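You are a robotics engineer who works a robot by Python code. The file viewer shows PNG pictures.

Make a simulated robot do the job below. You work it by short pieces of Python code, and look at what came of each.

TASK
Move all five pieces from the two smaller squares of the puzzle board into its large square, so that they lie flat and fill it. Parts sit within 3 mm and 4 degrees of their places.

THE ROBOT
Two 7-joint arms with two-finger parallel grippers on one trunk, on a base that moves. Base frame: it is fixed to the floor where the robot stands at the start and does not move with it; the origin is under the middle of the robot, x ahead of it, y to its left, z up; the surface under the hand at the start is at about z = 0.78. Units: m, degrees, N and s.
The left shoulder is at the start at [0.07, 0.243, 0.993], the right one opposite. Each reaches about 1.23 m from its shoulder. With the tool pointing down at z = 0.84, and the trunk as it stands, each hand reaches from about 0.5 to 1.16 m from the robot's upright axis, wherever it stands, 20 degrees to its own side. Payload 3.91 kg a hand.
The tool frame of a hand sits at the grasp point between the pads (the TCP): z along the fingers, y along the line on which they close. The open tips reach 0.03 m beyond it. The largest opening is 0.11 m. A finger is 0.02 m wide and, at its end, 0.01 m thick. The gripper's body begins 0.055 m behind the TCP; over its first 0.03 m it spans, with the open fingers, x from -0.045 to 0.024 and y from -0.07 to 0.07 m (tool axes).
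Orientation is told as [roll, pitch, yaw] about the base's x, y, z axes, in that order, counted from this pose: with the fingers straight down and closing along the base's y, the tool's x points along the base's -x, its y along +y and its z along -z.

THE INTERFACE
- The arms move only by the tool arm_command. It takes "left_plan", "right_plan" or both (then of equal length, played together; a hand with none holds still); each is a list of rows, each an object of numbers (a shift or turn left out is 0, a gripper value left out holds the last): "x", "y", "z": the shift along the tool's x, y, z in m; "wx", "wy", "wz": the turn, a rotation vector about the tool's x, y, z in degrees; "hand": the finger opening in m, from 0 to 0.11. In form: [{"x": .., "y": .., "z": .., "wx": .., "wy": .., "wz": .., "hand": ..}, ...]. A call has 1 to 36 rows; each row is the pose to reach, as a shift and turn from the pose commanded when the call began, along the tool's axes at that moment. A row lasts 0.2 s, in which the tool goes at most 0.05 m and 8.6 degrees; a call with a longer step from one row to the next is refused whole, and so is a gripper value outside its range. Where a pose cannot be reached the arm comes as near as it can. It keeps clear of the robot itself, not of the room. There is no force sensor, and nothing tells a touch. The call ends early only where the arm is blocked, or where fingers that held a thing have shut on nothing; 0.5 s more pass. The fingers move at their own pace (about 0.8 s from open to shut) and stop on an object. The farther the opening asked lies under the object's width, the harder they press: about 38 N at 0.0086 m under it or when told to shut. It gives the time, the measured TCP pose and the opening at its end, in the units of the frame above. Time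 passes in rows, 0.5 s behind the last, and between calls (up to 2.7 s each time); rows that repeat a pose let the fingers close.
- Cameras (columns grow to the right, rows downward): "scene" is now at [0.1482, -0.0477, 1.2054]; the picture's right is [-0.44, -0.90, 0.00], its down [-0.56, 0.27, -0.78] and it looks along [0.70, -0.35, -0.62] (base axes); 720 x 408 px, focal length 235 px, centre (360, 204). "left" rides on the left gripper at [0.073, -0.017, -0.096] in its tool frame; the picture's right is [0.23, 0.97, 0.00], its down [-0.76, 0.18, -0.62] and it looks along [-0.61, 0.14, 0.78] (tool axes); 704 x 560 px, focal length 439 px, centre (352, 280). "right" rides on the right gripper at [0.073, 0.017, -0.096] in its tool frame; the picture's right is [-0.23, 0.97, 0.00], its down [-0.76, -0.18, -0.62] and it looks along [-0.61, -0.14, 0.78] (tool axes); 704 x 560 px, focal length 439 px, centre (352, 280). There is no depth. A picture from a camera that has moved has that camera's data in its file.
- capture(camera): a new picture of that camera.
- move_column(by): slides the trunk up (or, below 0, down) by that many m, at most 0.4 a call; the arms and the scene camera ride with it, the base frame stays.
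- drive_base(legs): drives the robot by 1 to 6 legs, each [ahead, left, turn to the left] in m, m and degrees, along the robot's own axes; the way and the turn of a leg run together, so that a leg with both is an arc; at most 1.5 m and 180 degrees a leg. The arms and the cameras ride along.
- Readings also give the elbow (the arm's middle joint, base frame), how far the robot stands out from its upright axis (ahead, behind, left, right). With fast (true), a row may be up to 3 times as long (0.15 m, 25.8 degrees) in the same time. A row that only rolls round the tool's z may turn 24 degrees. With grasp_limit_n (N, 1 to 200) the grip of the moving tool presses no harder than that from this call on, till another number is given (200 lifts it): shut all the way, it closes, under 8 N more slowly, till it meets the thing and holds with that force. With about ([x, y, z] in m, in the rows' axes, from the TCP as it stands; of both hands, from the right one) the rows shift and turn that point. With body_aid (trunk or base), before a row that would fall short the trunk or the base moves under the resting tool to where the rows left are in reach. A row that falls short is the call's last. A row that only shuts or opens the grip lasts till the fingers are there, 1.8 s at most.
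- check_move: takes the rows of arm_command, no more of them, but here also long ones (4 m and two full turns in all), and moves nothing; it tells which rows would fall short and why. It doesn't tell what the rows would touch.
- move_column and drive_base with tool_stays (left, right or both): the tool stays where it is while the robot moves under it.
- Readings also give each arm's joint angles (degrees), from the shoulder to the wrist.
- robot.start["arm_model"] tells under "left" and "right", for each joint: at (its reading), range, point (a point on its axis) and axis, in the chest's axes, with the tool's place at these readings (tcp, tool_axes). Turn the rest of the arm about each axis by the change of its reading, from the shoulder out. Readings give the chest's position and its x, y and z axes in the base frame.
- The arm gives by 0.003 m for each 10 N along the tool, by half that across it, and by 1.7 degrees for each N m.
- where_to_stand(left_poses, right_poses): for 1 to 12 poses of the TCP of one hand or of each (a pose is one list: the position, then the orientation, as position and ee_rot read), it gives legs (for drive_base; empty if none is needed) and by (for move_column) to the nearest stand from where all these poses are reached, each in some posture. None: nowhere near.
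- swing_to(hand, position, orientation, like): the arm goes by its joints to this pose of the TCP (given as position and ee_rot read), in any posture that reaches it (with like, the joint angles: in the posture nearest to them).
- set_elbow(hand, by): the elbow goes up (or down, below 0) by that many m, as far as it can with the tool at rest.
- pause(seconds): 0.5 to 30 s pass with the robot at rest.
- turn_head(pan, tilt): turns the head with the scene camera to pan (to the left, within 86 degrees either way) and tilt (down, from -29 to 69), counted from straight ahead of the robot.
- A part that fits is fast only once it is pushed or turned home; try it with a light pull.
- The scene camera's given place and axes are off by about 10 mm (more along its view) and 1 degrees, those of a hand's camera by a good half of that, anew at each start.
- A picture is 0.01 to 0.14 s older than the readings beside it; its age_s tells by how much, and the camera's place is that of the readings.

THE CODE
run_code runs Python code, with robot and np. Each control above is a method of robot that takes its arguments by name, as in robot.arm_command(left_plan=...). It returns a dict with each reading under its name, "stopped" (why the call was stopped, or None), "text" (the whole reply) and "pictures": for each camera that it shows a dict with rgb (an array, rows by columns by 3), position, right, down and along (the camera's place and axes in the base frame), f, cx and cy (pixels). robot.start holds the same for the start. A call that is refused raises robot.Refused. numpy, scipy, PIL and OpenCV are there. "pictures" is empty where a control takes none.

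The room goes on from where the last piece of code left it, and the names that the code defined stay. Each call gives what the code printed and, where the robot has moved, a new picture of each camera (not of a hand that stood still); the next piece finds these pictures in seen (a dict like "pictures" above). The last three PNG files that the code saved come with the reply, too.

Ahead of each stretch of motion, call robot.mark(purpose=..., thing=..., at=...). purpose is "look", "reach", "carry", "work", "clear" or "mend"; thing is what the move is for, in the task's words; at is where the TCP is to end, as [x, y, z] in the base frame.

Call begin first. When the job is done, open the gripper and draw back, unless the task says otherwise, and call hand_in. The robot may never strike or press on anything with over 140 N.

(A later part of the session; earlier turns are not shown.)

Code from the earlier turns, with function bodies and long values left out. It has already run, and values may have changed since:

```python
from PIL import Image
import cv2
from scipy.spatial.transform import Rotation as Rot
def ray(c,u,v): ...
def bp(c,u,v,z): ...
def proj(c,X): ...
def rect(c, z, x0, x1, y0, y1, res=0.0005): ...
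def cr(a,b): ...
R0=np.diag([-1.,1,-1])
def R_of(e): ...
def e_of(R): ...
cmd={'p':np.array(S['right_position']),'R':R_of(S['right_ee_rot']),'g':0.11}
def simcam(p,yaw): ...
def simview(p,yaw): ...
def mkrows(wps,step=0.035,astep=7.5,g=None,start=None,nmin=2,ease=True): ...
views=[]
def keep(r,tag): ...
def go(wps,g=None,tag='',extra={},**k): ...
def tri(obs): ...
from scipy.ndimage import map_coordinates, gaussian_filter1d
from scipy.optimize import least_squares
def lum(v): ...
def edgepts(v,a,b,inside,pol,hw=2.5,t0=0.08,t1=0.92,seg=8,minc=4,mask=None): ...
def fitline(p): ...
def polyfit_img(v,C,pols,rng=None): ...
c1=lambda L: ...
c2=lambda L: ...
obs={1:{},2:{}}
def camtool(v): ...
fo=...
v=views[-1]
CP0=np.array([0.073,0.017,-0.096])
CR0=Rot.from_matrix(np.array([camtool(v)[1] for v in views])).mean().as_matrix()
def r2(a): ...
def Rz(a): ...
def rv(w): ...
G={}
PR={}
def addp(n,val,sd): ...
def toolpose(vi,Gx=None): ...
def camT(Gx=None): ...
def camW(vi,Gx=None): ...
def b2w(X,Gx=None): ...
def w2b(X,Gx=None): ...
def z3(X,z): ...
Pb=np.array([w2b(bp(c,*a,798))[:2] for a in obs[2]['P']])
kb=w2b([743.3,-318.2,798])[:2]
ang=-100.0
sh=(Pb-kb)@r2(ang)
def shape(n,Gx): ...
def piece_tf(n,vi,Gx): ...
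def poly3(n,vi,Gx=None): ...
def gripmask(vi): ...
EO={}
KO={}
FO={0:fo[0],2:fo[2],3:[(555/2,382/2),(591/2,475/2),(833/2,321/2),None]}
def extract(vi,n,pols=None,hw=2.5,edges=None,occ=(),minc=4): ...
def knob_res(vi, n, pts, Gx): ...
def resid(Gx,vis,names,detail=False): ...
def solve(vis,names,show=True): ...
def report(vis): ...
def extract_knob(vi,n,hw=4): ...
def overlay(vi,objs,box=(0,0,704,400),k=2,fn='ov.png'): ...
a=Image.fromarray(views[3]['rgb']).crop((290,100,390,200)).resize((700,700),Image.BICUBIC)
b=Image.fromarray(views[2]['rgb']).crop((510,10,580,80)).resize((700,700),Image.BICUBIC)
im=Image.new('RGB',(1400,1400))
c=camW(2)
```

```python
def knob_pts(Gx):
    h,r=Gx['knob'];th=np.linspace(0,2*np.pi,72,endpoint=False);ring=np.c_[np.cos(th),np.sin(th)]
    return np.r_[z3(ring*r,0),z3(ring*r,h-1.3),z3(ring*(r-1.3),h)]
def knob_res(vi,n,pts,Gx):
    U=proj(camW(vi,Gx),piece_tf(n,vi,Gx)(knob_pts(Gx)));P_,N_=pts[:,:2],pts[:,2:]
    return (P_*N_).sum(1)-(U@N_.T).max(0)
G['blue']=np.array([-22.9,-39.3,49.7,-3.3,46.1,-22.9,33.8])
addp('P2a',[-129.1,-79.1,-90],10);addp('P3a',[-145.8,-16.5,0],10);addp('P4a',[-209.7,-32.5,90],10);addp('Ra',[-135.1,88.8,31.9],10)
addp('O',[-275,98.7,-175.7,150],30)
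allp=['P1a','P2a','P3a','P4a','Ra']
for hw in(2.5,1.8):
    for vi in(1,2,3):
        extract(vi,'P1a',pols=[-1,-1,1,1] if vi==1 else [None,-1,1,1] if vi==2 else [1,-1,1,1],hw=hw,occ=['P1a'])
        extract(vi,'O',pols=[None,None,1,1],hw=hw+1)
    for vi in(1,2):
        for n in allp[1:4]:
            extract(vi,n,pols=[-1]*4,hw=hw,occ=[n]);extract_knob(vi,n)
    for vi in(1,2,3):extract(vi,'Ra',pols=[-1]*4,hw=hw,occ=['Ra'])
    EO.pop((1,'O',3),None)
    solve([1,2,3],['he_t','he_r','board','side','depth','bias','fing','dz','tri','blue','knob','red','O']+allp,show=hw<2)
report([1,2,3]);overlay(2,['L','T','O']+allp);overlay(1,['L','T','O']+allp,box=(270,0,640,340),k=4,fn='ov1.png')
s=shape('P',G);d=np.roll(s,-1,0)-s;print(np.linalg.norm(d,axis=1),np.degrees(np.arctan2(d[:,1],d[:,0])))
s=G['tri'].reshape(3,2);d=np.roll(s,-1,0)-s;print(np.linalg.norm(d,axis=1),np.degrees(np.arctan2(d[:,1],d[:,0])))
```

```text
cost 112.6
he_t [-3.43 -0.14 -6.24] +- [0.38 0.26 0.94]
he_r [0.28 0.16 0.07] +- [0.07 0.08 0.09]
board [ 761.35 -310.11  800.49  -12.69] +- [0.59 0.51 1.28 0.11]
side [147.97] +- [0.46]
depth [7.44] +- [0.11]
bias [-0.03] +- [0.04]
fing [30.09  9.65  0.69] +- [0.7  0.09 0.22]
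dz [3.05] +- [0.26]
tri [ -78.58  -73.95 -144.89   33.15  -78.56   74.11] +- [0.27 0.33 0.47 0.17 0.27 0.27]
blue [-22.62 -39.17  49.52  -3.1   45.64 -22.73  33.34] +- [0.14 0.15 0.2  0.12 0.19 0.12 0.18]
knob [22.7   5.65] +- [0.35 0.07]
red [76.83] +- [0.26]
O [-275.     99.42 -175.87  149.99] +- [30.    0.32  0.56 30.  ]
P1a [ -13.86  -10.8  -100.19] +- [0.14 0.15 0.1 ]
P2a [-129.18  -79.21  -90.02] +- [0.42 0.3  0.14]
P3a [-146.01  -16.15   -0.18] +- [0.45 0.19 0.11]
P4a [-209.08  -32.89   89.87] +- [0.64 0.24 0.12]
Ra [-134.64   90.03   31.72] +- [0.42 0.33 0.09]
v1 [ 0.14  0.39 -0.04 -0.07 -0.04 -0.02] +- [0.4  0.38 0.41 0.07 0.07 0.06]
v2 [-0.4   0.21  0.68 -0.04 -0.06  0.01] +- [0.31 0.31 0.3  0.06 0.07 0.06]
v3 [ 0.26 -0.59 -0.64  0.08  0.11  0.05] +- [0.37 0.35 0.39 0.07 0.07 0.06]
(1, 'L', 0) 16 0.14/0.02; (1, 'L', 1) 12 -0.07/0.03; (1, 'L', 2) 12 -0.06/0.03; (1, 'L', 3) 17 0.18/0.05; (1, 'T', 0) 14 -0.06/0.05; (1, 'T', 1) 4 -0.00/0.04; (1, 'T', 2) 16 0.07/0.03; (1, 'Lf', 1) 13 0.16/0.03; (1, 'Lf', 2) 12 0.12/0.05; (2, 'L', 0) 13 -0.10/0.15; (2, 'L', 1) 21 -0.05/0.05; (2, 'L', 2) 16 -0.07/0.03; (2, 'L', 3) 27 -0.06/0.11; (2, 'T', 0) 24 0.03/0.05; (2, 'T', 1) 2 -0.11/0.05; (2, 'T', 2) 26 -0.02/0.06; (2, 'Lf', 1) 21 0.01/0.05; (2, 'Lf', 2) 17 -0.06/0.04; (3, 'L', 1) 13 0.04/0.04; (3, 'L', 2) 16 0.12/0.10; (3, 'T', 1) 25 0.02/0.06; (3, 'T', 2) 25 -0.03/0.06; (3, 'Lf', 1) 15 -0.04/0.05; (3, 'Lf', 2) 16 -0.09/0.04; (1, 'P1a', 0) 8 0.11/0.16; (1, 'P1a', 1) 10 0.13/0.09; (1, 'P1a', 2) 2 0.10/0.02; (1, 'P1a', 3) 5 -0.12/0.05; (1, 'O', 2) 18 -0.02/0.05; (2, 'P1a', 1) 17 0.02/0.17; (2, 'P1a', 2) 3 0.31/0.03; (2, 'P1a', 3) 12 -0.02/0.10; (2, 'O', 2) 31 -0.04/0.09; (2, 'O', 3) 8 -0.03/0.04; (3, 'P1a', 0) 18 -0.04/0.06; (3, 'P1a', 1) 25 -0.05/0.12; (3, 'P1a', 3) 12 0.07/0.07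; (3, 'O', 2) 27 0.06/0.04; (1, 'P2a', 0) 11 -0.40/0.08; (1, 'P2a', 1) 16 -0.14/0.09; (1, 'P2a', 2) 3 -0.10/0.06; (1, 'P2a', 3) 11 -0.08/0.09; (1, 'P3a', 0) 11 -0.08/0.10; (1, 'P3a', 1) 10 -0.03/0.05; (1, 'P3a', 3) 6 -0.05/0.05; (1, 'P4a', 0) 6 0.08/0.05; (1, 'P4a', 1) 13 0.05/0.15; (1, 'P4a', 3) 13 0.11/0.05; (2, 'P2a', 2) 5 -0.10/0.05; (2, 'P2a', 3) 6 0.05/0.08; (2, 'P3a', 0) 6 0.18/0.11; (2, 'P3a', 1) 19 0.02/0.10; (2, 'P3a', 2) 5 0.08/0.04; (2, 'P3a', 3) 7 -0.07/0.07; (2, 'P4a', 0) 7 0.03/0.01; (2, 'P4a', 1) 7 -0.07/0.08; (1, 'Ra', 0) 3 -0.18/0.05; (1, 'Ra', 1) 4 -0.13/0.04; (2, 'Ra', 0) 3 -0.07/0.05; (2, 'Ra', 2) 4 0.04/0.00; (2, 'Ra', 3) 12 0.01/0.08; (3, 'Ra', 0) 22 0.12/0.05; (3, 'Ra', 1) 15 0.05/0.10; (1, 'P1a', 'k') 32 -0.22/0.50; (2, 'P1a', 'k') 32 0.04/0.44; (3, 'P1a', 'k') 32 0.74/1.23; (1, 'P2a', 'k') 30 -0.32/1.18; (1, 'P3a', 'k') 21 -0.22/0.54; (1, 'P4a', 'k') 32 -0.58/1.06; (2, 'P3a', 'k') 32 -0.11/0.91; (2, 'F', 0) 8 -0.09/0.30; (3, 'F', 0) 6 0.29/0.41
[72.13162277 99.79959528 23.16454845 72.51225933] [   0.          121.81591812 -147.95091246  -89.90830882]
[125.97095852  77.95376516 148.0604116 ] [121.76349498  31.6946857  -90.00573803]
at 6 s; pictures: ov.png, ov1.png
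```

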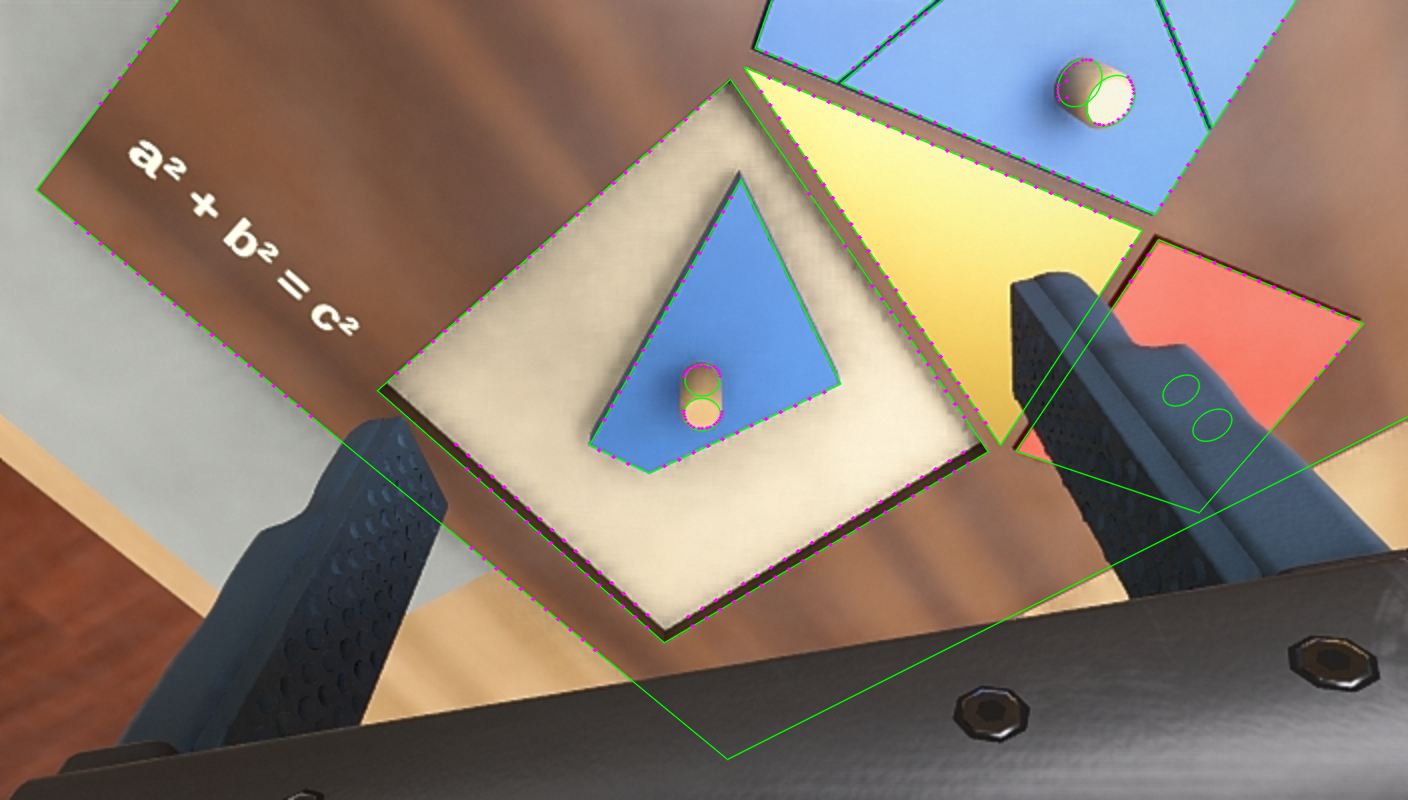

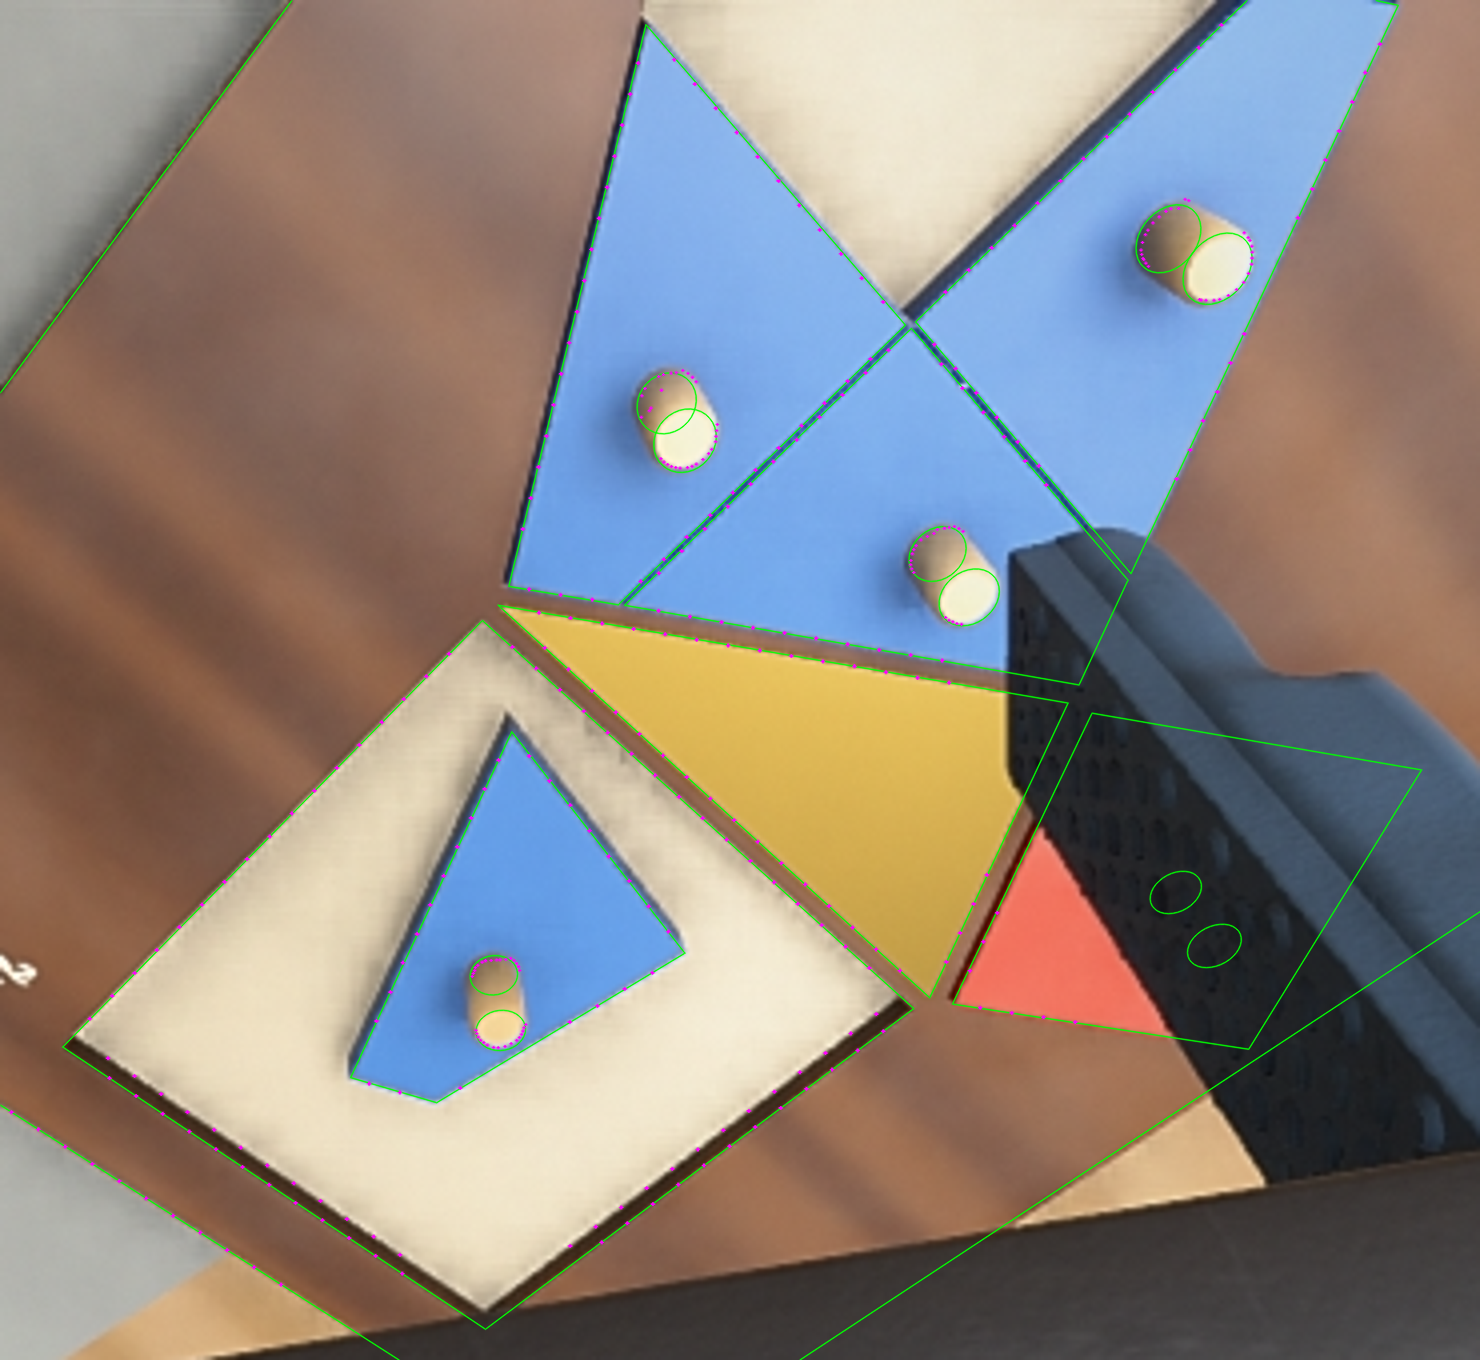

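```python
def extract_knob(vi,n,hw=4):
    v=views[vi];c=camW(vi);U=proj(c,piece_tf(n,vi,G)(knob_pts(G)));m=cv2.erode(gripmask(vi),np.ones((7,7),np.uint8))
    I=v['rgb'].astype(float);F=(I[...,0]-I[...,2]) if n[0] in 'Pp' else 2*(I[...,1]-0.62*I[...,0])
    out=[];o=np.arange(-hw-3,hw+3,0.1)
    for a in np.linspace(0,2*np.pi,32,endpoint=False):
        N=np.array([np.cos(a),np.sin(a)]);u=U[np.argmax(U@N)]
        if not(6<u[0]<698 and 6<u[1]<550) or m[int(u[1]),int(u[0])]:continue
        pts=u+o[None,:,None]*N+np.array([-1,0,1.])[:,None,None]*np.array([-N[1],N[0]])
        g=-gaussian_filter1d(map_coordinates(F,[pts[...,1]-.5,pts[...,0]-.5],order=1).mean(0),8,order=1)*10
        i=np.argmax(np.where(abs(o)<=hw,g,-1e9))
        if g[i]>5 and abs(o[i])<hw-0.2: out.append(np.r_[u+N*o[i],N])
    KO.pop((vi,n),None)
    if len(out)>5: KO[vi,n]=np.array(out)
for (vi,n) in list(KO):extract_knob(vi,n)
EO.pop((1,'P2a',0))
GL=['he_t','he_r','board','side','depth','bias','fing','dz','tri','blue','knob','red','O']
solve([1,2,3],GL+allp,show=['he_t','he_r','board','dz','blue','knob','P1a','red'])
print({k:(np.median(r).round(2),r.std().round(2)) for k,r in resid(G,[1,2,3],[],True).items() if k[2]=='k'})
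def aim(vi,p_mm,yaw):
    """commanded pose that brings the tool, as measured in view vi, to p_mm / upright at yaw"""
    p,R=toolpose(vi);Rc=R_of([0,0,yaw] if np.isscalar(yaw) else yaw)@R.T@views[vi]['cR']
    return views[vi]['cp']+(np.array(p_mm)-p)/1000,e_of(Rc)
def state(vi):
    p,R=toolpose(vi);print('tool',p.round(2),e_of(R).round(2),'| minus cmd',(p-views[vi]['cp']*1000).round(2),(e_of(R)-e_of(views[vi]['cR'])).round(2))
for i in(1,2,3):state(i)
GH=34.0 # TCP above the piece's top
k=piece_tf('P1a',3,G)([0,0,GH]);print(k)
robot.mark(purpose='reach',thing='loose blue piece in the large square',at=(k/1000).tolist())
r=go([aim(3,k,52)],g=0.032,tag='at1',step=0.013)
```

```text
cost 43.9
he_t [-3.33 -0.1  -6.16] +- [0.38 0.26 0.94]
he_r [0.29 0.11 0.08] +- [0.07 0.08 0.09]
board [ 761.51 -310.    800.49  -12.72] +- [0.59 0.51 1.28 0.11]
dz [2.88] +- [0.26]
blue [-22.97 -39.52  49.23  -3.41  45.54 -23.03  33.35] +- [0.13 0.14 0.19 0.11 0.18 0.12 0.18]
knob [21.86  6.23] +- [0.28 0.06]
red [76.9] +- [0.26]
P1a [ -13.59  -11.1  -100.16] +- [0.13 0.14 0.1 ]
{(1, 'P1a', 'k'): (np.float64(-0.24), np.float64(0.13)), (2, 'P1a', 'k'): (np.float64(-0.06), np.float64(0.12)), (3, 'P1a', 'k'): (np.float64(0.01), np.float64(0.31)), (1, 'P2a', 'k'): (np.float64(0.07), np.float64(0.2)), (1, 'P3a', 'k'): (np.float64(-0.09), np.float64(0.09)), (1, 'P4a', 'k'): (np.float64(0.04), np.float64(0.25)), (2, 'P3a', 'k'): (np.float64(0.06), np.float64(0.16))}
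tool [ 622.66 -429.64 1051.33] [ 0.07  0.1  42.15] | minus cmd [-2.34  0.36  1.33] [0.07 0.1  0.15]
tool [ 697.81 -355.07  961.88] [ 2.300e-01 -4.000e-02  5.194e+01] | minus cmd [-2.19 -0.07  1.88] [ 0.23 -0.04 -0.06]
tool [ 744.89 -316.16  883.55] [ 5.000e-02 -8.000e-02  5.188e+01] | minus cmd [-1.61  0.84  3.55] [ 0.05 -0.08 -0.12]
[ 745.80993985 -317.8292235   837.36797454]
5 rows; stopped: None | t 7.3 [0.7461, -0.317, 0.8367] [-0.1, -0.2, 51.9] 0.0319 [-46.6, 136.1, 35.3, 108.2, 114.2, -62.3, -8.2]
view 4 [ 0.7461 -0.317   0.8367] [-0.1 -0.2 51.9] 0.0319
at 7 s; pictures: scene, right
```

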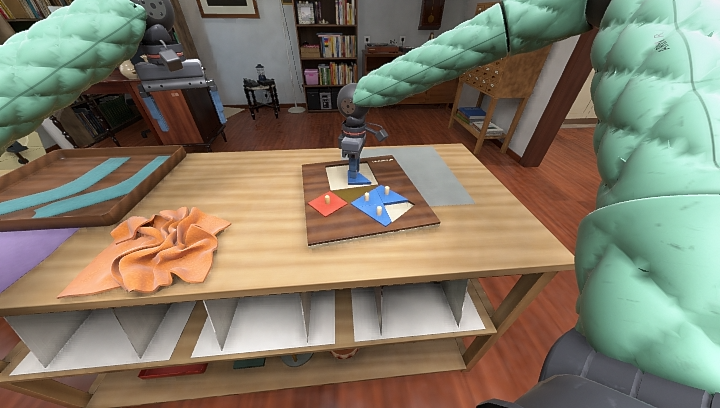

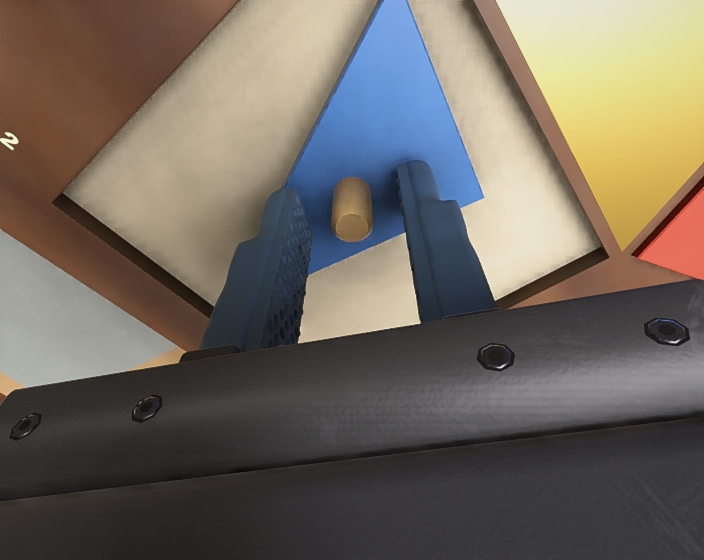

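```python
def inhand(n,vi):
    p,R=toolpose(vi);Rh=R@R0;k=Rh.T@(piece_tf(n,vi,G)([0,0,0])-p);return k,G['board'][3]+G[n][2]-e_of(R)[2]
for hw in(5,2):
    for n in('L','T','Lf'):extract(4,n,hw=hw,occ=['P1a'])
    extract(4,'P1a',pols=[1,-1 if hw<3 else None,1,1],hw=hw,occ=['P1a']);extract_knob(4,'P1a')
    solve([4],[],show=False)
solve([1,2,3,4],GL+allp,show=['he_t','he_r','board','side','depth','dz','blue','knob','P1a','red','v4'])
report([4]);state(4);k,a=inhand('P1a',4);print(k,a)
overlay(4,['L','Lf','T','P1a'])
def grip(g,tag='',**k):
    r=robot.arm_command(right_plan=[dict(hand=g)],**k);cmd['g']=g
    print('stopped:',r['stopped'],'| t',r['time'],r['right_position'],r['right_ee_rot'],r['right_finger_gap'])
    v=keep(r,tag);print('view',len(views)-1);return r
if np.abs(k[:2]).max()<1.5:
    r=grip(0.0,'grip1',grasp_limit_n=25)
```

```text
cost 55.7
he_t [-3.33 -0.24 -6.19] +- [0.37 0.24 0.94]
he_r [0.25 0.12 0.05] +- [0.06 0.07 0.09]
board [ 761.74 -309.54  799.42  -12.68] +- [0.49 0.43 1.13 0.1 ]
side [148.52] +- [0.37]
depth [7.66] +- [0.07]
dz [2.78] +- [0.22]
blue [-23.06 -39.72  49.31  -3.44  45.61 -23.08  33.41] +- [0.12 0.12 0.16 0.1  0.15 0.1  0.16]
knob [21.8  6.3] +- [0.24 0.05]
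red [77.09] +- [0.21]
P1a [ -13.57  -11.13 -100.15] +- [0.12 0.13 0.08]
v4 [ 0.29 -0.33  0.74  0.08  0.01 -0.02] +- [0.29 0.29 0.34 0.06 0.07 0.06]
(4, 'L', 1) 8 0.06/0.04; (4, 'L', 2) 19 0.10/0.06; (4, 'T', 1) 12 -0.00/0.04; (4, 'T', 2) 32 0.01/0.09; (4, 'Lf', 1) 9 -0.06/0.05; (4, 'Lf', 2) 18 -0.03/0.03; (4, 'P1a', 0) 23 -0.04/0.05; (4, 'P1a', 1) 24 -0.12/0.11; (4, 'P1a', 3) 10 -0.05/0.14; (4, 'P1a', 'k') 32 0.10/0.26
tool [ 746.47 -317.24  837.24] [ 2.000e-02 -2.000e-01  5.195e+01] | minus cmd [-0.95  1.43  3.42] [ 0.08 -0.28 -0.17]
[ -0.51473485   0.1922715  -35.02724494] -164.7820071098431
stopped: None | t 8.6 [0.7464, -0.3167, 0.837] [-0.1, 0.1, 52.0] 0.012
view 5
at 9 s; pictures: scene, right, ov.png
```

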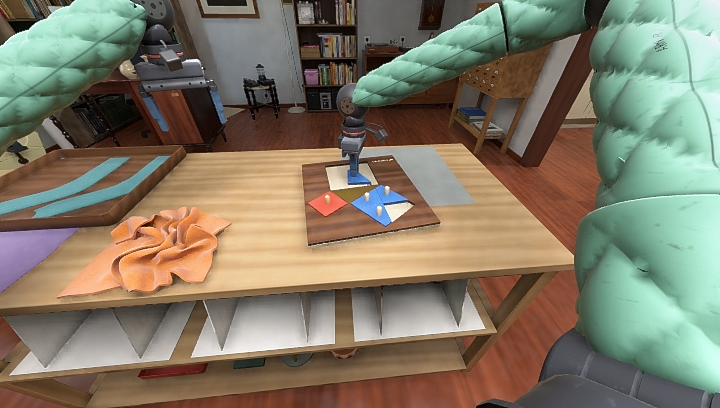

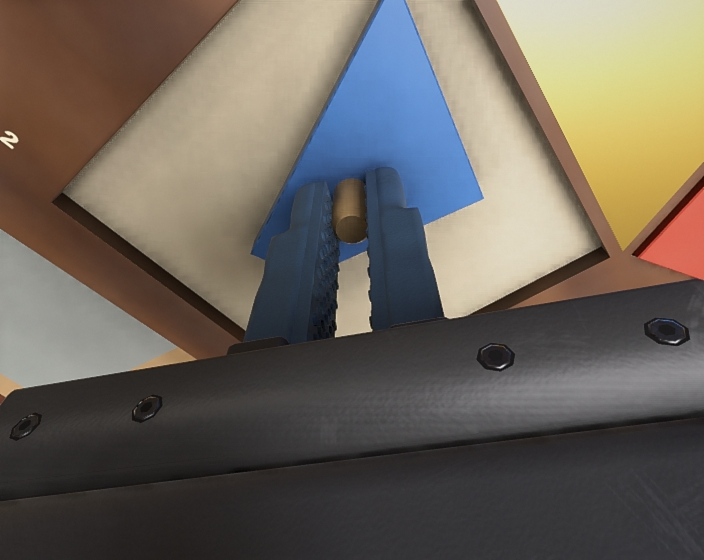

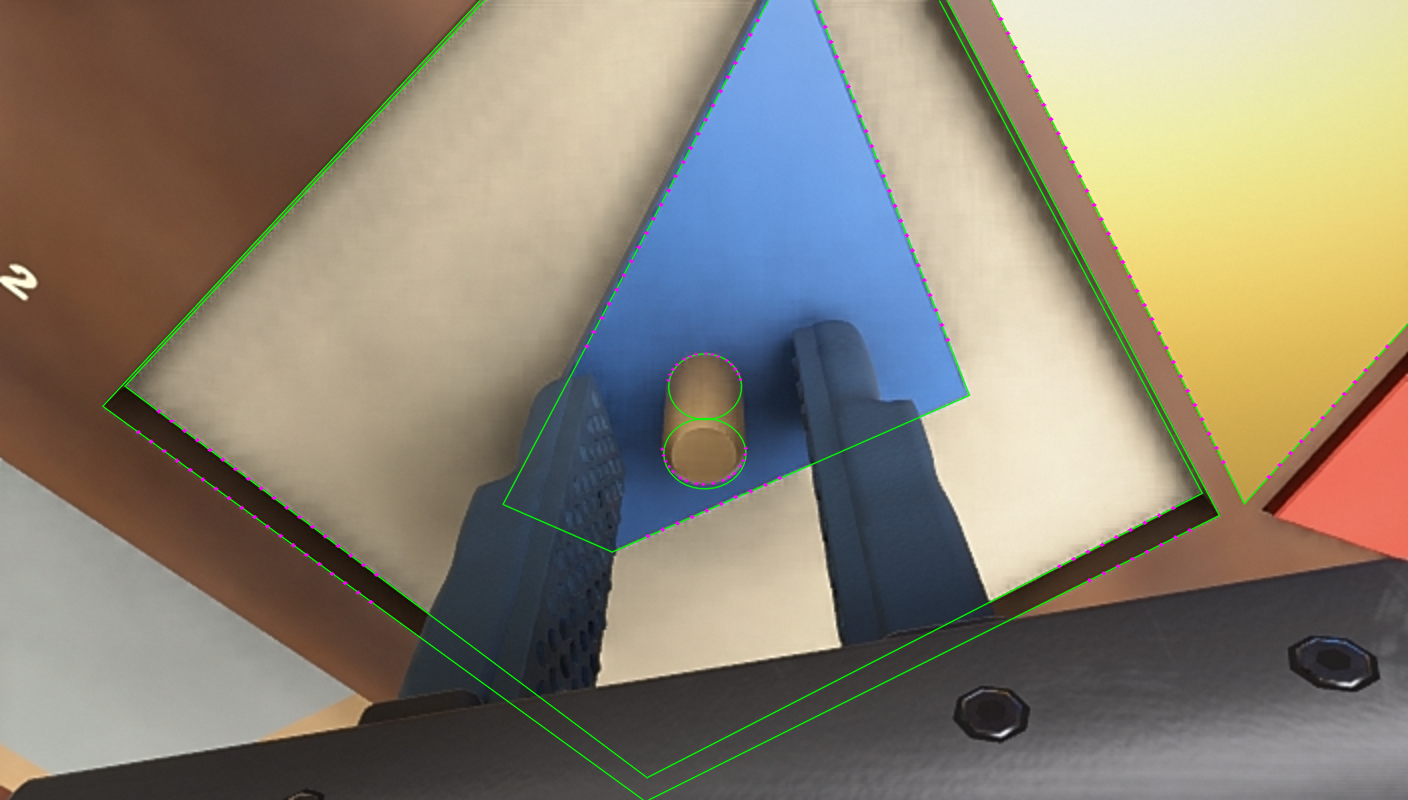

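```python
def mkheld(n,src,vi):
    k,a=inhand(src,vi);addp(n,[k[0],k[1],a,k[2],0,0],[2,2,3,0.4,0.4,0.4])
def heldpose(n,vi):
    tf=piece_tf(n,vi,G);X=w2b(tf([[0,0,0],[1,0,0]]));d=X[1]-X[0]
    C=w2b(poly3(n,vi));return X[0],np.degrees(np.arctan2(d[1],d[0])),C
def tool_for(n,xy,ang,lift):
    """upright tool pose that puts held piece n at board xy / ang, lift mm above its seat"""
    q=G[n];yaw=(G['board'][3]+ang-q[2]+180)%360-180
    k=b2w([xy[0],xy[1],G['dz'][0]+lift]);return k-Rz(yaw)@[q[0],q[1],q[3]],yaw
def seat(ang,off=(0.5,0.5)):
    h=G['side'][0]/2;return r2(ang)@(np.array([-h,-h])+off-shape('P',G)[0])
toolpose(5)
for hw in(5,2):
    for n in('L','T','Lf'):extract(5,n,hw=hw,occ=['P1a'])
    solve([5],[],show=False)
mkheld('p1','P1a',5)
for hw in(3,2):
    extract(5,'p1',pols=[1,-1,1,1],hw=hw,occ=['p1']);solve([5],['p1'],show=hw==2)
report([5]);state(5);print(heldpose('p1',5))
p5,_=toolpose(5)
pt,yw=tool_for('p1',seat(180,(2.5,2.5)),180,12);print(pt,yw)
w=[aim(5,p5+[0,0,16],52),aim(5,(p5+pt)/2+[0,0,20],(52+yw)/2),aim(5,pt,yw)]
print(robot.check_move(right_plan=mkrows(w,step=0.012)[0])['text'])
robot.mark(purpose='carry',thing='first blue piece to the far-left corner of the large square',at=(tool_for('p1',seat(180),180,0)[0]/1000).tolist())
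r=go(w,tag='hov1',step=0.012)
```

```text
cost 3.6
p1 [ 3.0000e-02  3.0000e-02 -1.6459e+02 -3.5000e+01 -1.4000e-01  3.0000e-02] +- [0.06 0.04 0.08 0.27 0.32 0.37]
v5 [ 0.19 -0.17 -0.03 -0.02  0.13 -0.  ] +- [0.06 0.22 0.08 0.07 0.06 0.05]
(5, 'L', 1) 7 0.03/0.03; (5, 'L', 2) 24 0.09/0.06; (5, 'T', 1) 12 -0.11/0.04; (5, 'T', 2) 32 -0.03/0.08; (5, 'Lf', 1) 13 0.09/0.07; (5, 'Lf', 2) 23 -0.05/0.04; (5, 'p1', 0) 25 -0.00/0.05; (5, 'p1', 1) 23 -0.02/0.06; (5, 'p1', 3) 4 0.01/0.04
tool [ 746.88 -316.52  837.09] [-2.000e-02  1.600e-01  5.195e+01] | minus cmd [-0.54  2.15  3.28] [ 0.03  0.07 -0.16]
(array([-13.01144412, -10.12257474,   2.67021389]), np.float64(-99.95555730866955), array([[-48.14558214,  19.4573764 ,   2.50277863],
       [-60.6580664 , -51.82774055,   2.78439392],
       [ 32.50141516, -14.61915235,   2.74605122],
       [ 23.88874138,   6.82886052,   2.64579576]]))
[ 816.24577807 -288.98376556  849.20758077] -28.093465644791877
every row is in reach
18 rows; stopped: None | t 12.5 [0.8151, -0.2901, 0.8503] [0.2, 0.0, -27.7] 0.012 [-50.7, 142.4, 38.2, 98.3, 118.9, -63.5, 67.6]
view 6 [ 0.8151 -0.2901  0.8503] [  0.2   0.  -27.7] 0.012
at 13 s; pictures: scene, right
```

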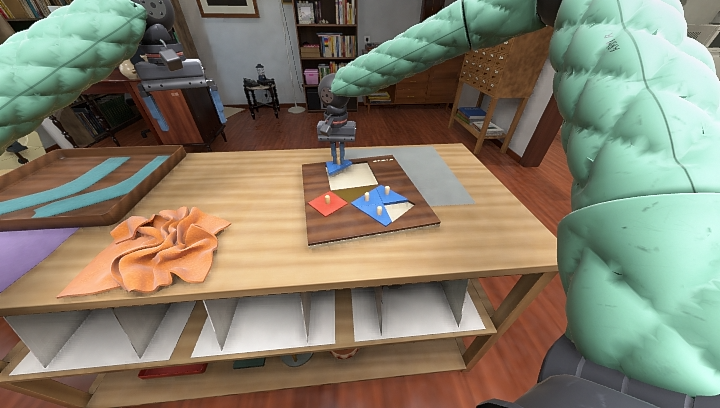

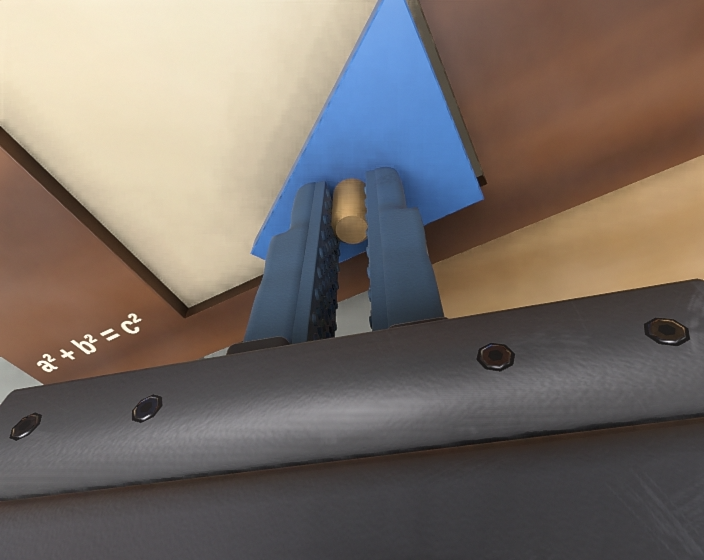

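```python
toolpose(6)
for hw in(5,2):
    extract(6,'L',pols=[None,1,1,1] if hw>3 else [None,1,1,1],hw=hw,occ=['p1']);extract(6,'Lf',hw=hw,occ=['p1']);extract(6,'O',pols=[None,None,1,1],hw=hw,occ=['p1'])
    extract(6,'p1',pols=[None,None,None,-1],hw=2,occ=['p1'])
    solve([6],[],show=hw==2)
report([6])
solve([1,2,3,4,5,6],GL+allp+['p1'],show=['he_t','he_r','board','side','depth','dz','blue','knob','p1','red','v4','v5','v6'])
report([6]);state(6);print(heldpose('p1',6))
overlay(6,['L','Lf','O','p1'])
Image.fromarray(views[6]['rgb']).crop((360,0,540,240)).resize((900,1200),Image.BICUBIC).save('crop.png')
```

```text
cost 7.8
v6 [-0.37 -0.41 -0.92 -0.05 -0.05  0.01] +- [0.16 0.06 0.12 0.06 0.08 0.05]
(6, 'L', 1) 20 0.02/0.09; (6, 'L', 2) 4 -0.00/0.02; (6, 'L', 3) 28 -0.18/0.14; (6, 'Lf', 2) 4 -0.04/0.02; (6, 'Lf', 3) 30 0.19/0.04; (6, 'O', 2) 32 0.02/0.06; (6, 'p1', 3) 4 -0.12/0.09
cost 65.5
he_t [-3.28 -0.28 -6.26] +- [0.29 0.21 0.52]
he_r [0.24 0.09 0.04] +- [0.05 0.06 0.08]
board [ 761.84 -309.42  799.71  -12.68] +- [0.31 0.26 0.54 0.09]
side [148.56] +- [0.28]
depth [7.62] +- [0.06]
dz [2.78] +- [0.22]
blue [-23.04 -39.71  49.34  -3.46  45.61 -23.09  33.41] +- [0.11 0.1  0.14 0.1  0.13 0.09 0.15]
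knob [21.78  6.3 ] +- [0.23 0.05]
red [77.12] +- [0.17]
p1 [ 8.0000e-02  2.0000e-02 -1.6458e+02 -3.4940e+01 -1.1000e-01  0.0000e+00] +- [0.25 0.11 0.12 0.37 0.36 0.39]
v4 [ 0.33 -0.24  0.91  0.08 -0.02 -0.02] +- [0.22 0.23 0.25 0.06 0.06 0.05]
v5 [ 0.24 -0.02  0.12 -0.02  0.1  -0.  ] +- [0.23 0.3  0.25 0.08 0.07 0.06]
v6 [-0.3  -0.23 -0.68 -0.04 -0.04  0.  ] +- [0.31 0.37 0.26 0.07 0.08 0.06]
(6, 'L', 1) 20 0.01/0.09; (6, 'L', 2) 4 0.01/0.02; (6, 'L', 3) 28 -0.16/0.13; (6, 'Lf', 2) 4 -0.04/0.02; (6, 'Lf', 3) 30 0.16/0.02; (6, 'O', 2) 32 0.02/0.07; (6, 'p1', 3) 4 -0.07/0.09
tool [ 815.13 -289.87  849.18] [  0.09  -0.11 -27.71] | minus cmd [-1.66  1.27  3.25] [ 0.12 -0.03  0.22]
(array([47.86397654, 30.79437882, 14.53362715]), np.float64(-179.62259531761896), array([[ 70.64625543,  70.65827191,  14.54046531],
       [ -1.73998876,  70.18146013,  14.4216314 ],
       [ 51.62254606, -14.79493728,  14.57490082],
       [ 71.1762154 ,  -2.46494347,  14.59761167]]))
at 13 s; pictures: ov.png, crop.png
```

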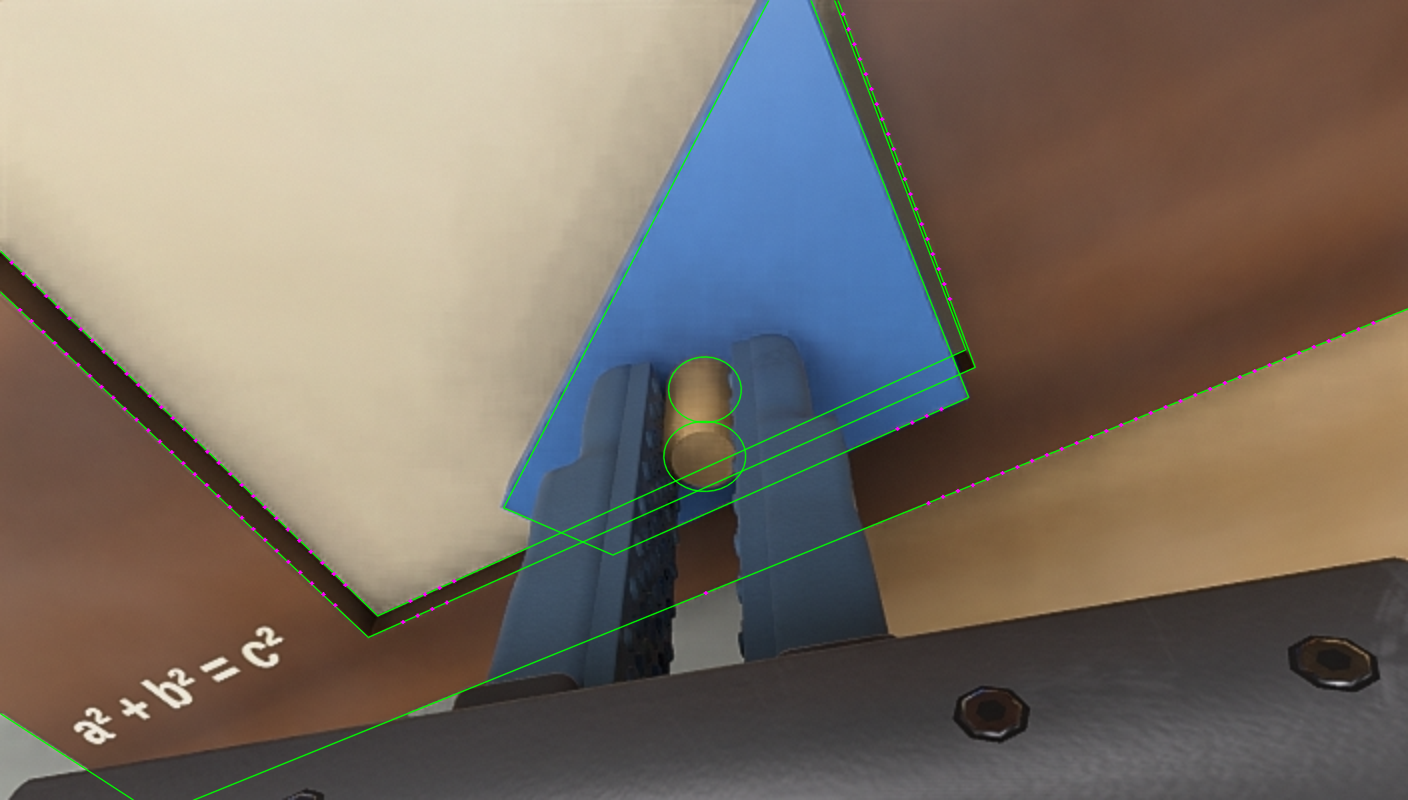

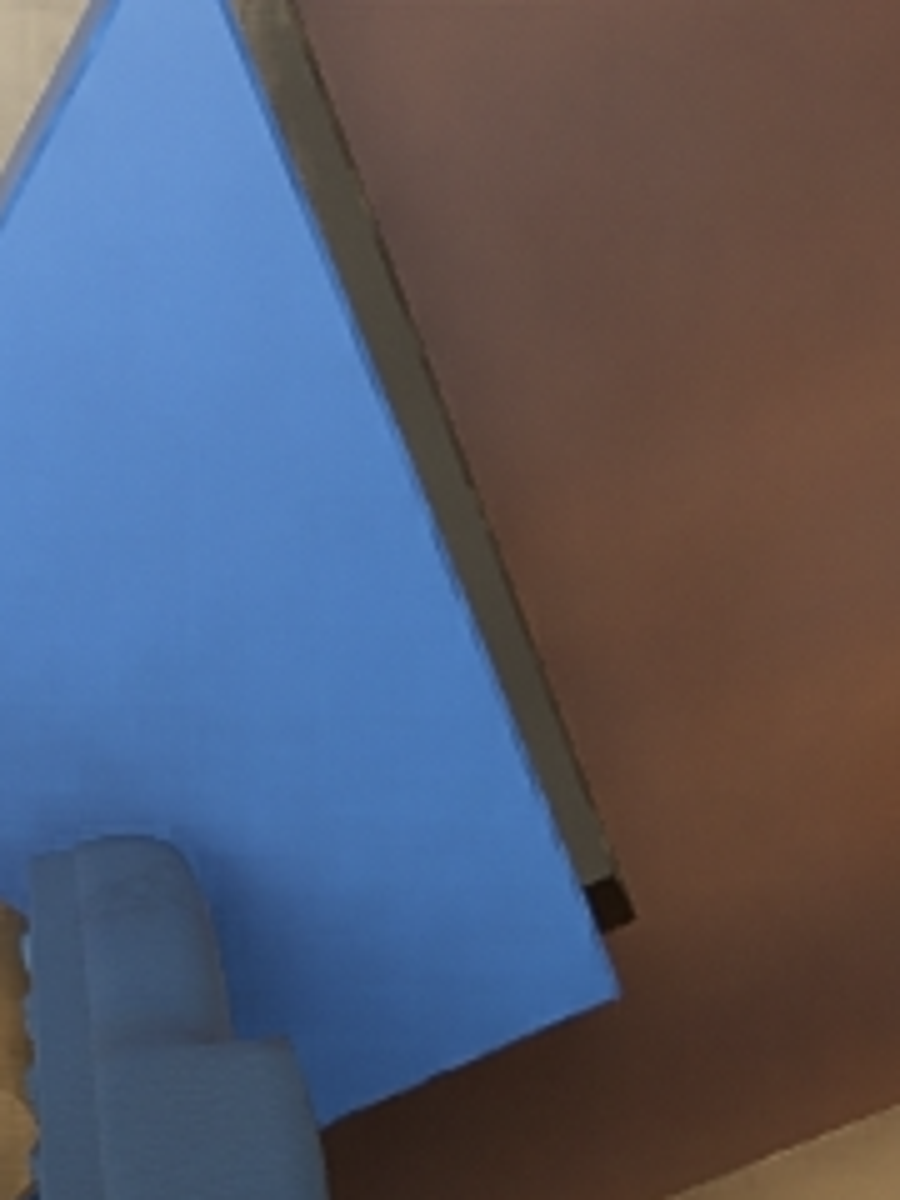

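```python
w=[aim(6,*tool_for('p1',seat(180,(2,2)),180,4)),aim(6,*tool_for('p1',seat(180,(0.3,0.3)),180,0.1))]
r=go(w,tag='down1',step=0.004)
vi=len(views)-1;toolpose(vi)
for hw in(5,2):
    extract(vi,'L',pols=[None,None,1,1],hw=hw,occ=['p1']);extract(vi,'Lf',hw=hw,occ=['p1']);extract(vi,'O',pols=[None,None,1,1],hw=hw,occ=['p1'])
    extract(vi,'p1',pols=[-1,None,None,-1],hw=2,occ=['p1'])
    solve([vi],[],show=hw==2)
report([vi]);state(vi);print(heldpose('p1',vi))
overlay(vi,['L','O','p1'])
```

```text
4 rows; stopped: None | t 13.6 [0.8194, -0.2871, 0.8375] [0.0, -0.1, -28.2] 0.012 [-51.7, 142.9, 38.0, 97.8, 118.8, -62.6, 68.0]
view 7 [ 0.8194 -0.2871  0.8375] [  0.   -0.1 -28.2] 0.012
cost 10.5
v7 [-0.26 -0.25  0.58  0.   -0.03 -0.07] +- [0.18 0.37 0.29 0.07 0.08 0.06]
(7, 'L', 2) 5 0.02/0.04; (7, 'L', 3) 24 -0.20/0.11; (7, 'Lf', 2) 5 0.01/0.05; (7, 'Lf', 3) 26 0.19/0.04; (7, 'O', 2) 31 0.00/0.06; (7, 'p1', 0) 25 0.19/0.13; (7, 'p1', 3) 4 -0.21/0.04
tool [ 818.87 -287.54  837.78] [  0.05  -0.11 -28.25] | minus cmd [-1.76  0.87  3.49] [ 0.17 -0.14  0.05]
(array([50.9930451 , 33.86270631,  3.12813298]), np.float64(179.83608987754343), array([[ 74.15096401,  73.50955269,   3.10334571],
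       [  1.76342243,  73.71663745,   2.99962273],
       [ 54.32070244, -11.76005003,   3.19948355],
       [ 73.99000387,   0.38464929,   3.20985743]]))
at 14 s; pictures: scene, right, ov.png
```

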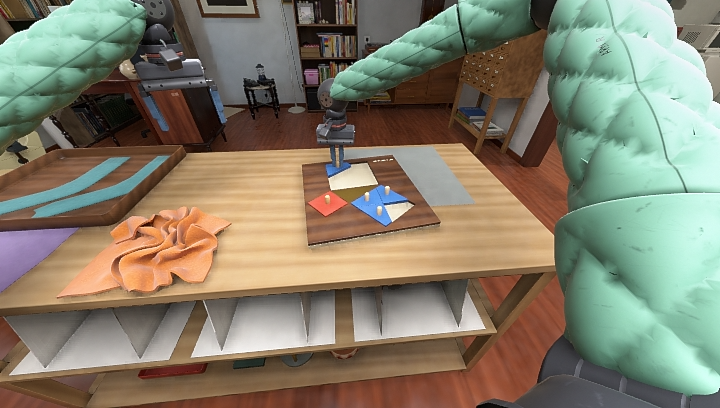

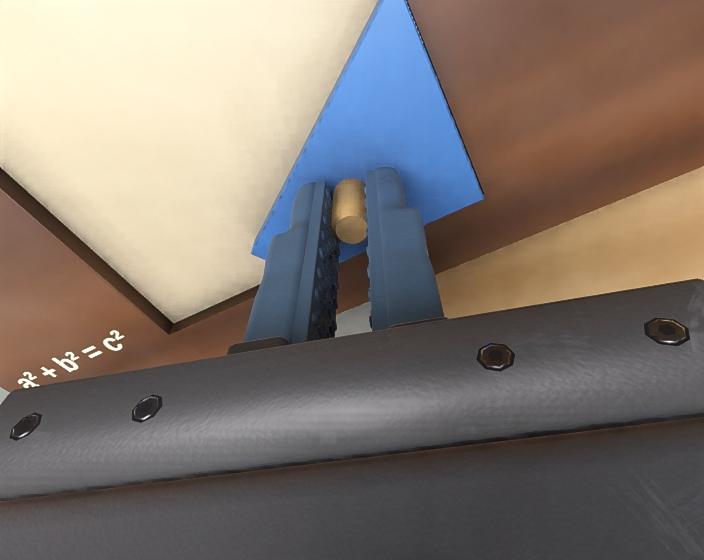

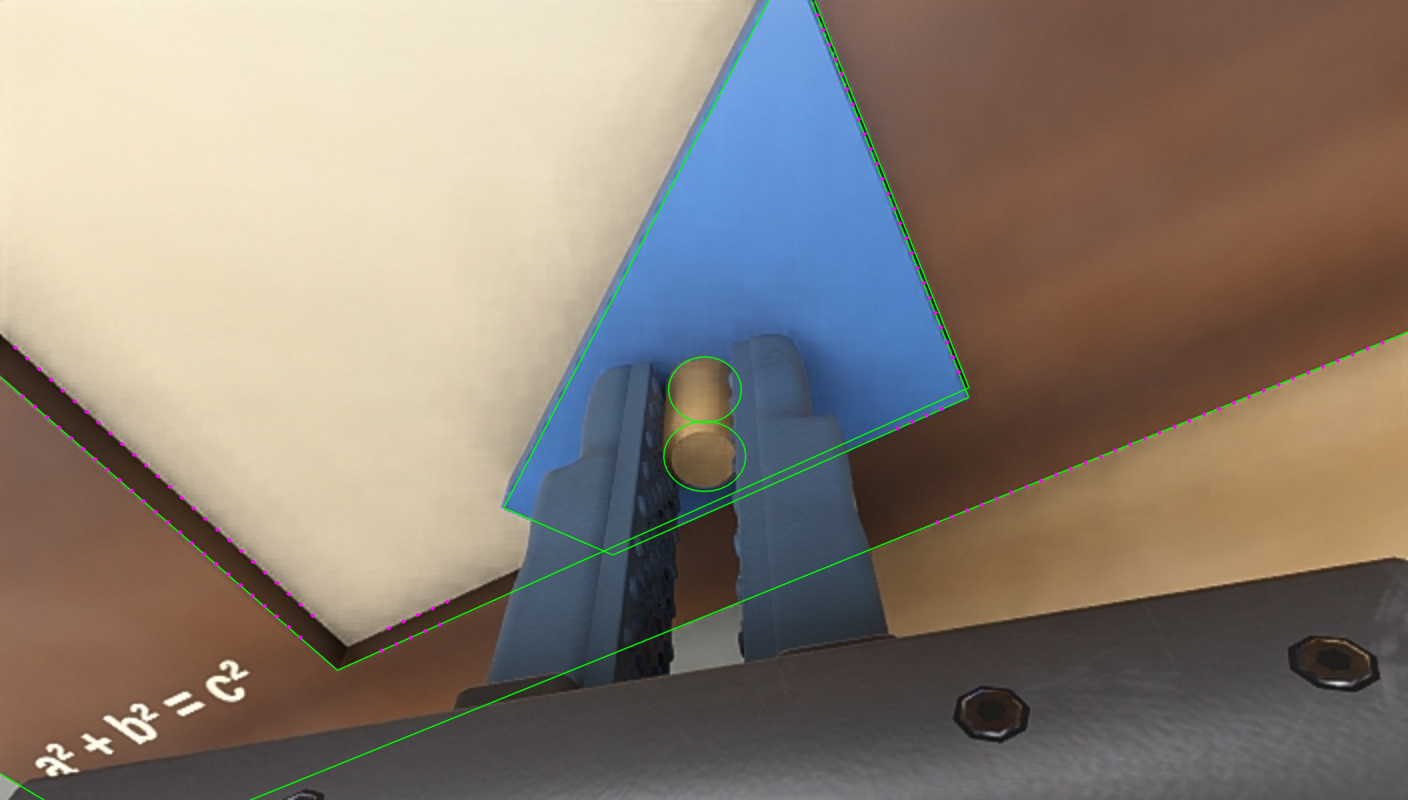

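```python
def release(n,held,thing):
    vi=len(views)-1;p,_=toolpose(vi);k,a,_=heldpose(held,vi)
    robot.mark(purpose='clear',thing=thing,at=(p/1000).tolist())
    grip(0.032,'rel');addp(n,[k[0],k[1],a],[2,2,3])
def arc(vi,pt,yaw,up1,top,up2):
    p,R=toolpose(vi);y0=e_of(R)[2];pt=np.array(pt,float);d=pt-p;d[2]=0;u=d/np.linalg.norm(d);m=min(22,np.linalg.norm(d)/3)
    return [aim(vi,np.r_[p[:2],up1],y0),aim(vi,np.r_[(p+u*m)[:2],top],y0+(yaw-y0)*0.15),aim(vi,np.r_[(pt-u*m)[:2],top],y0+(yaw-y0)*0.85)]+([aim(vi,np.r_[pt[:2],up2],yaw)] if up2 else [])+[aim(vi,pt,yaw)]
def mkrows2(wps,ns,g=None):
    """rows through waypoints, ns rows for each leg"""
    from scipy.interpolate import PchipInterpolator
    Q=np.array([np.r_[cmd['p'],e_of(cmd['R'])]]+[np.r_[p,e] for p,e in wps]);s=np.r_[0,np.cumsum(ns)]
    q=PchipInterpolator(s,Q)(np.arange(1,s[-1]+1));rows=[]
    for x in q:
        dp=cmd['R'].T@(x[:3]-cmd['p']);w=Rot.from_matrix(cmd['R'].T@R_of(x[3:])).as_rotvec(degrees=True)
        r=dict(x=float(dp[0]),y=float(dp[1]),z=float(dp[2]),wx=float(w[0]),wy=float(w[1]),wz=float(w[2]))
        if g is not None:r['hand']=float(g)
        rows.append(r)
    return rows,q[-1]
def go2(wps,ns,g=None,tag='',close=False):
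    rows,q=mkrows2(wps,ns,g)
    t=robot.check_move(right_plan=rows)['text']
    if 'every row is in reach' not in t: print(t);raise Exception('not in reach')
    if close: rows.append(dict(rows[-1],hand=0.0))
    r=robot.arm_command(right_plan=rows);cmd['p']=q[:3].copy();cmd['R']=R_of(q[3:])
    print(len(rows),'rows; stopped:',r['stopped'],'| t',r['time'],r['right_position'],r['right_ee_rot'],r['right_finger_gap'],r['right_joint angles'])
    keep(r,tag);vi=len(views)-1;toolpose(vi);print('view',vi);return vi
release('P1b','p1','first blue piece')
k=piece_tf('P4a',7,G)([0,0,35.0]);print(k)
robot.mark(purpose='reach',thing='second blue piece, in the middle square',at=(k/1000).tolist())
vi=go2(arc(7,k,-28,864,880,864),[2,1,7,2,3],tag='at4')
```

```text
stopped: None | t 14.2 [0.8199, -0.2871, 0.8367] [0.1, 0.0, -28.2] 0.0318
view 8
[ 549.5777526  -295.34760607  837.49211987]
15 rows; stopped: None | t 17.6 [0.5499, -0.2945, 0.8368] [-0.2, 0.4, -28.2] 0.0318 [-35.9, 125.5, 31.9, 134.2, 104.8, -64.3, 89.2]
view 9
at 18 s; pictures: scene, right
```

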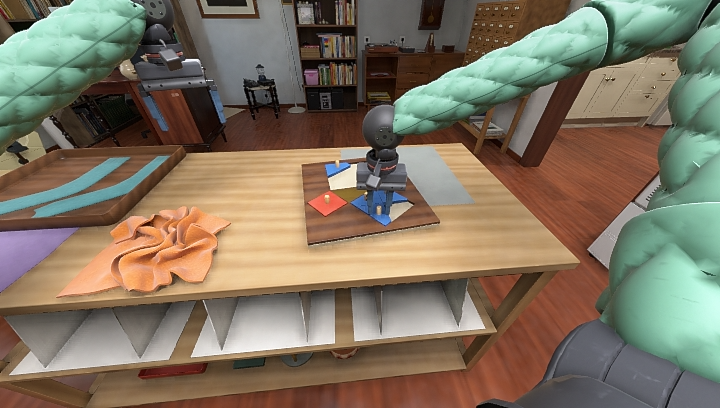

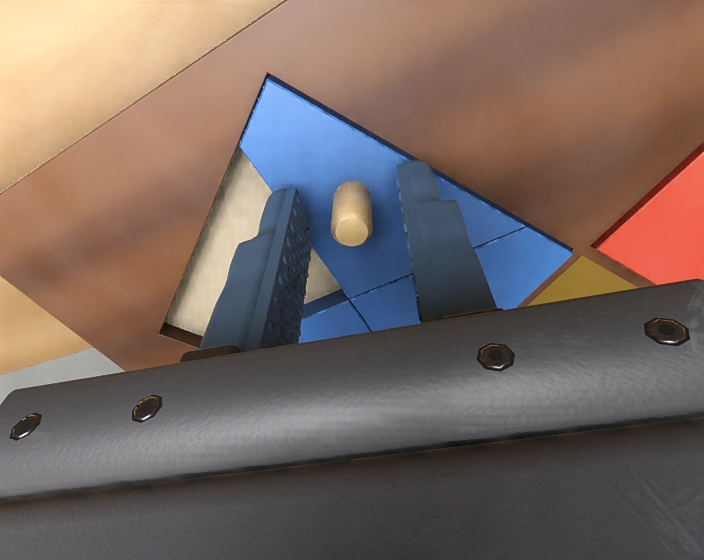

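```python
vi=9
extract_knob(vi,'P4a',7);solve([vi],[],show=False)
for hw in(4,2):
    extract_knob(vi,'P4a');extract(vi,'P4a',pols=[-1,-1,-1,1],hw=hw,occ=['P4a']);extract(vi,'T',hw=hw);extract(vi,'P3a',pols=[-1]*4,hw=hw,occ=['P3a']);extract(vi,'Ra',pols=[-1]*4,hw=hw)
    extract(vi,'O',pols=[None,None,None,1],hw=hw)
    solve([vi],[],show=hw==2)
report([vi]);state(vi);print(inhand('P4a',vi))
c=camW(vi);print([w2b(bp(c,*u,G['board'][2])).round(1) for u in[(0,192),(286,0),(268,72),(158,335),(574,249)]])
overlay(vi,['T','O']+allp[1:])
```

```text
cost 92.2
v9 [ 0.27 -0.32  0.4   0.11  0.17 -0.03] +- [0.05 0.04 0.06 0.03 0.06 0.03]
(9, 'P4a', 0) 7 0.36/0.22; (9, 'P4a', 1) 21 0.67/0.21; (9, 'P4a', 2) 8 -0.04/0.09; (9, 'P4a', 3) 9 0.43/0.26; (9, 'T', 0) 5 -0.19/0.09; (9, 'T', 1) 5 -1.48/0.04; (9, 'P3a', 0) 2 0.45/0.15; (9, 'P3a', 1) 6 0.18/0.06; (9, 'P3a', 2) 6 -0.04/0.04; (9, 'P3a', 3) 7 0.42/0.12; (9, 'Ra', 0) 6 -0.18/0.15; (9, 'Ra', 3) 15 0.40/0.08; (9, 'O', 3) 16 -0.09/0.13; (9, 'P4a', 'k') 32 0.05/0.85
tool [ 549.59 -294.84  837.1 ] [ -0.23   0.57 -28.24] | minus cmd [-1.74  1.37  3.1 ] [-0.07  0.44 -0.18]
(array([  0.57171738,  -0.31302988, -34.60166676]), np.float64(105.65893014503412))
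[array([-270. , -142.2,    0. ]), array([-269.3,  -20.9,    0. ]), array([-256.8,  -35.7,    0. ]), array([-190.1, -144. ,    0. ]), array([-149.3,   30.6,    0. ])]
at 18 s; pictures: ov.png
```

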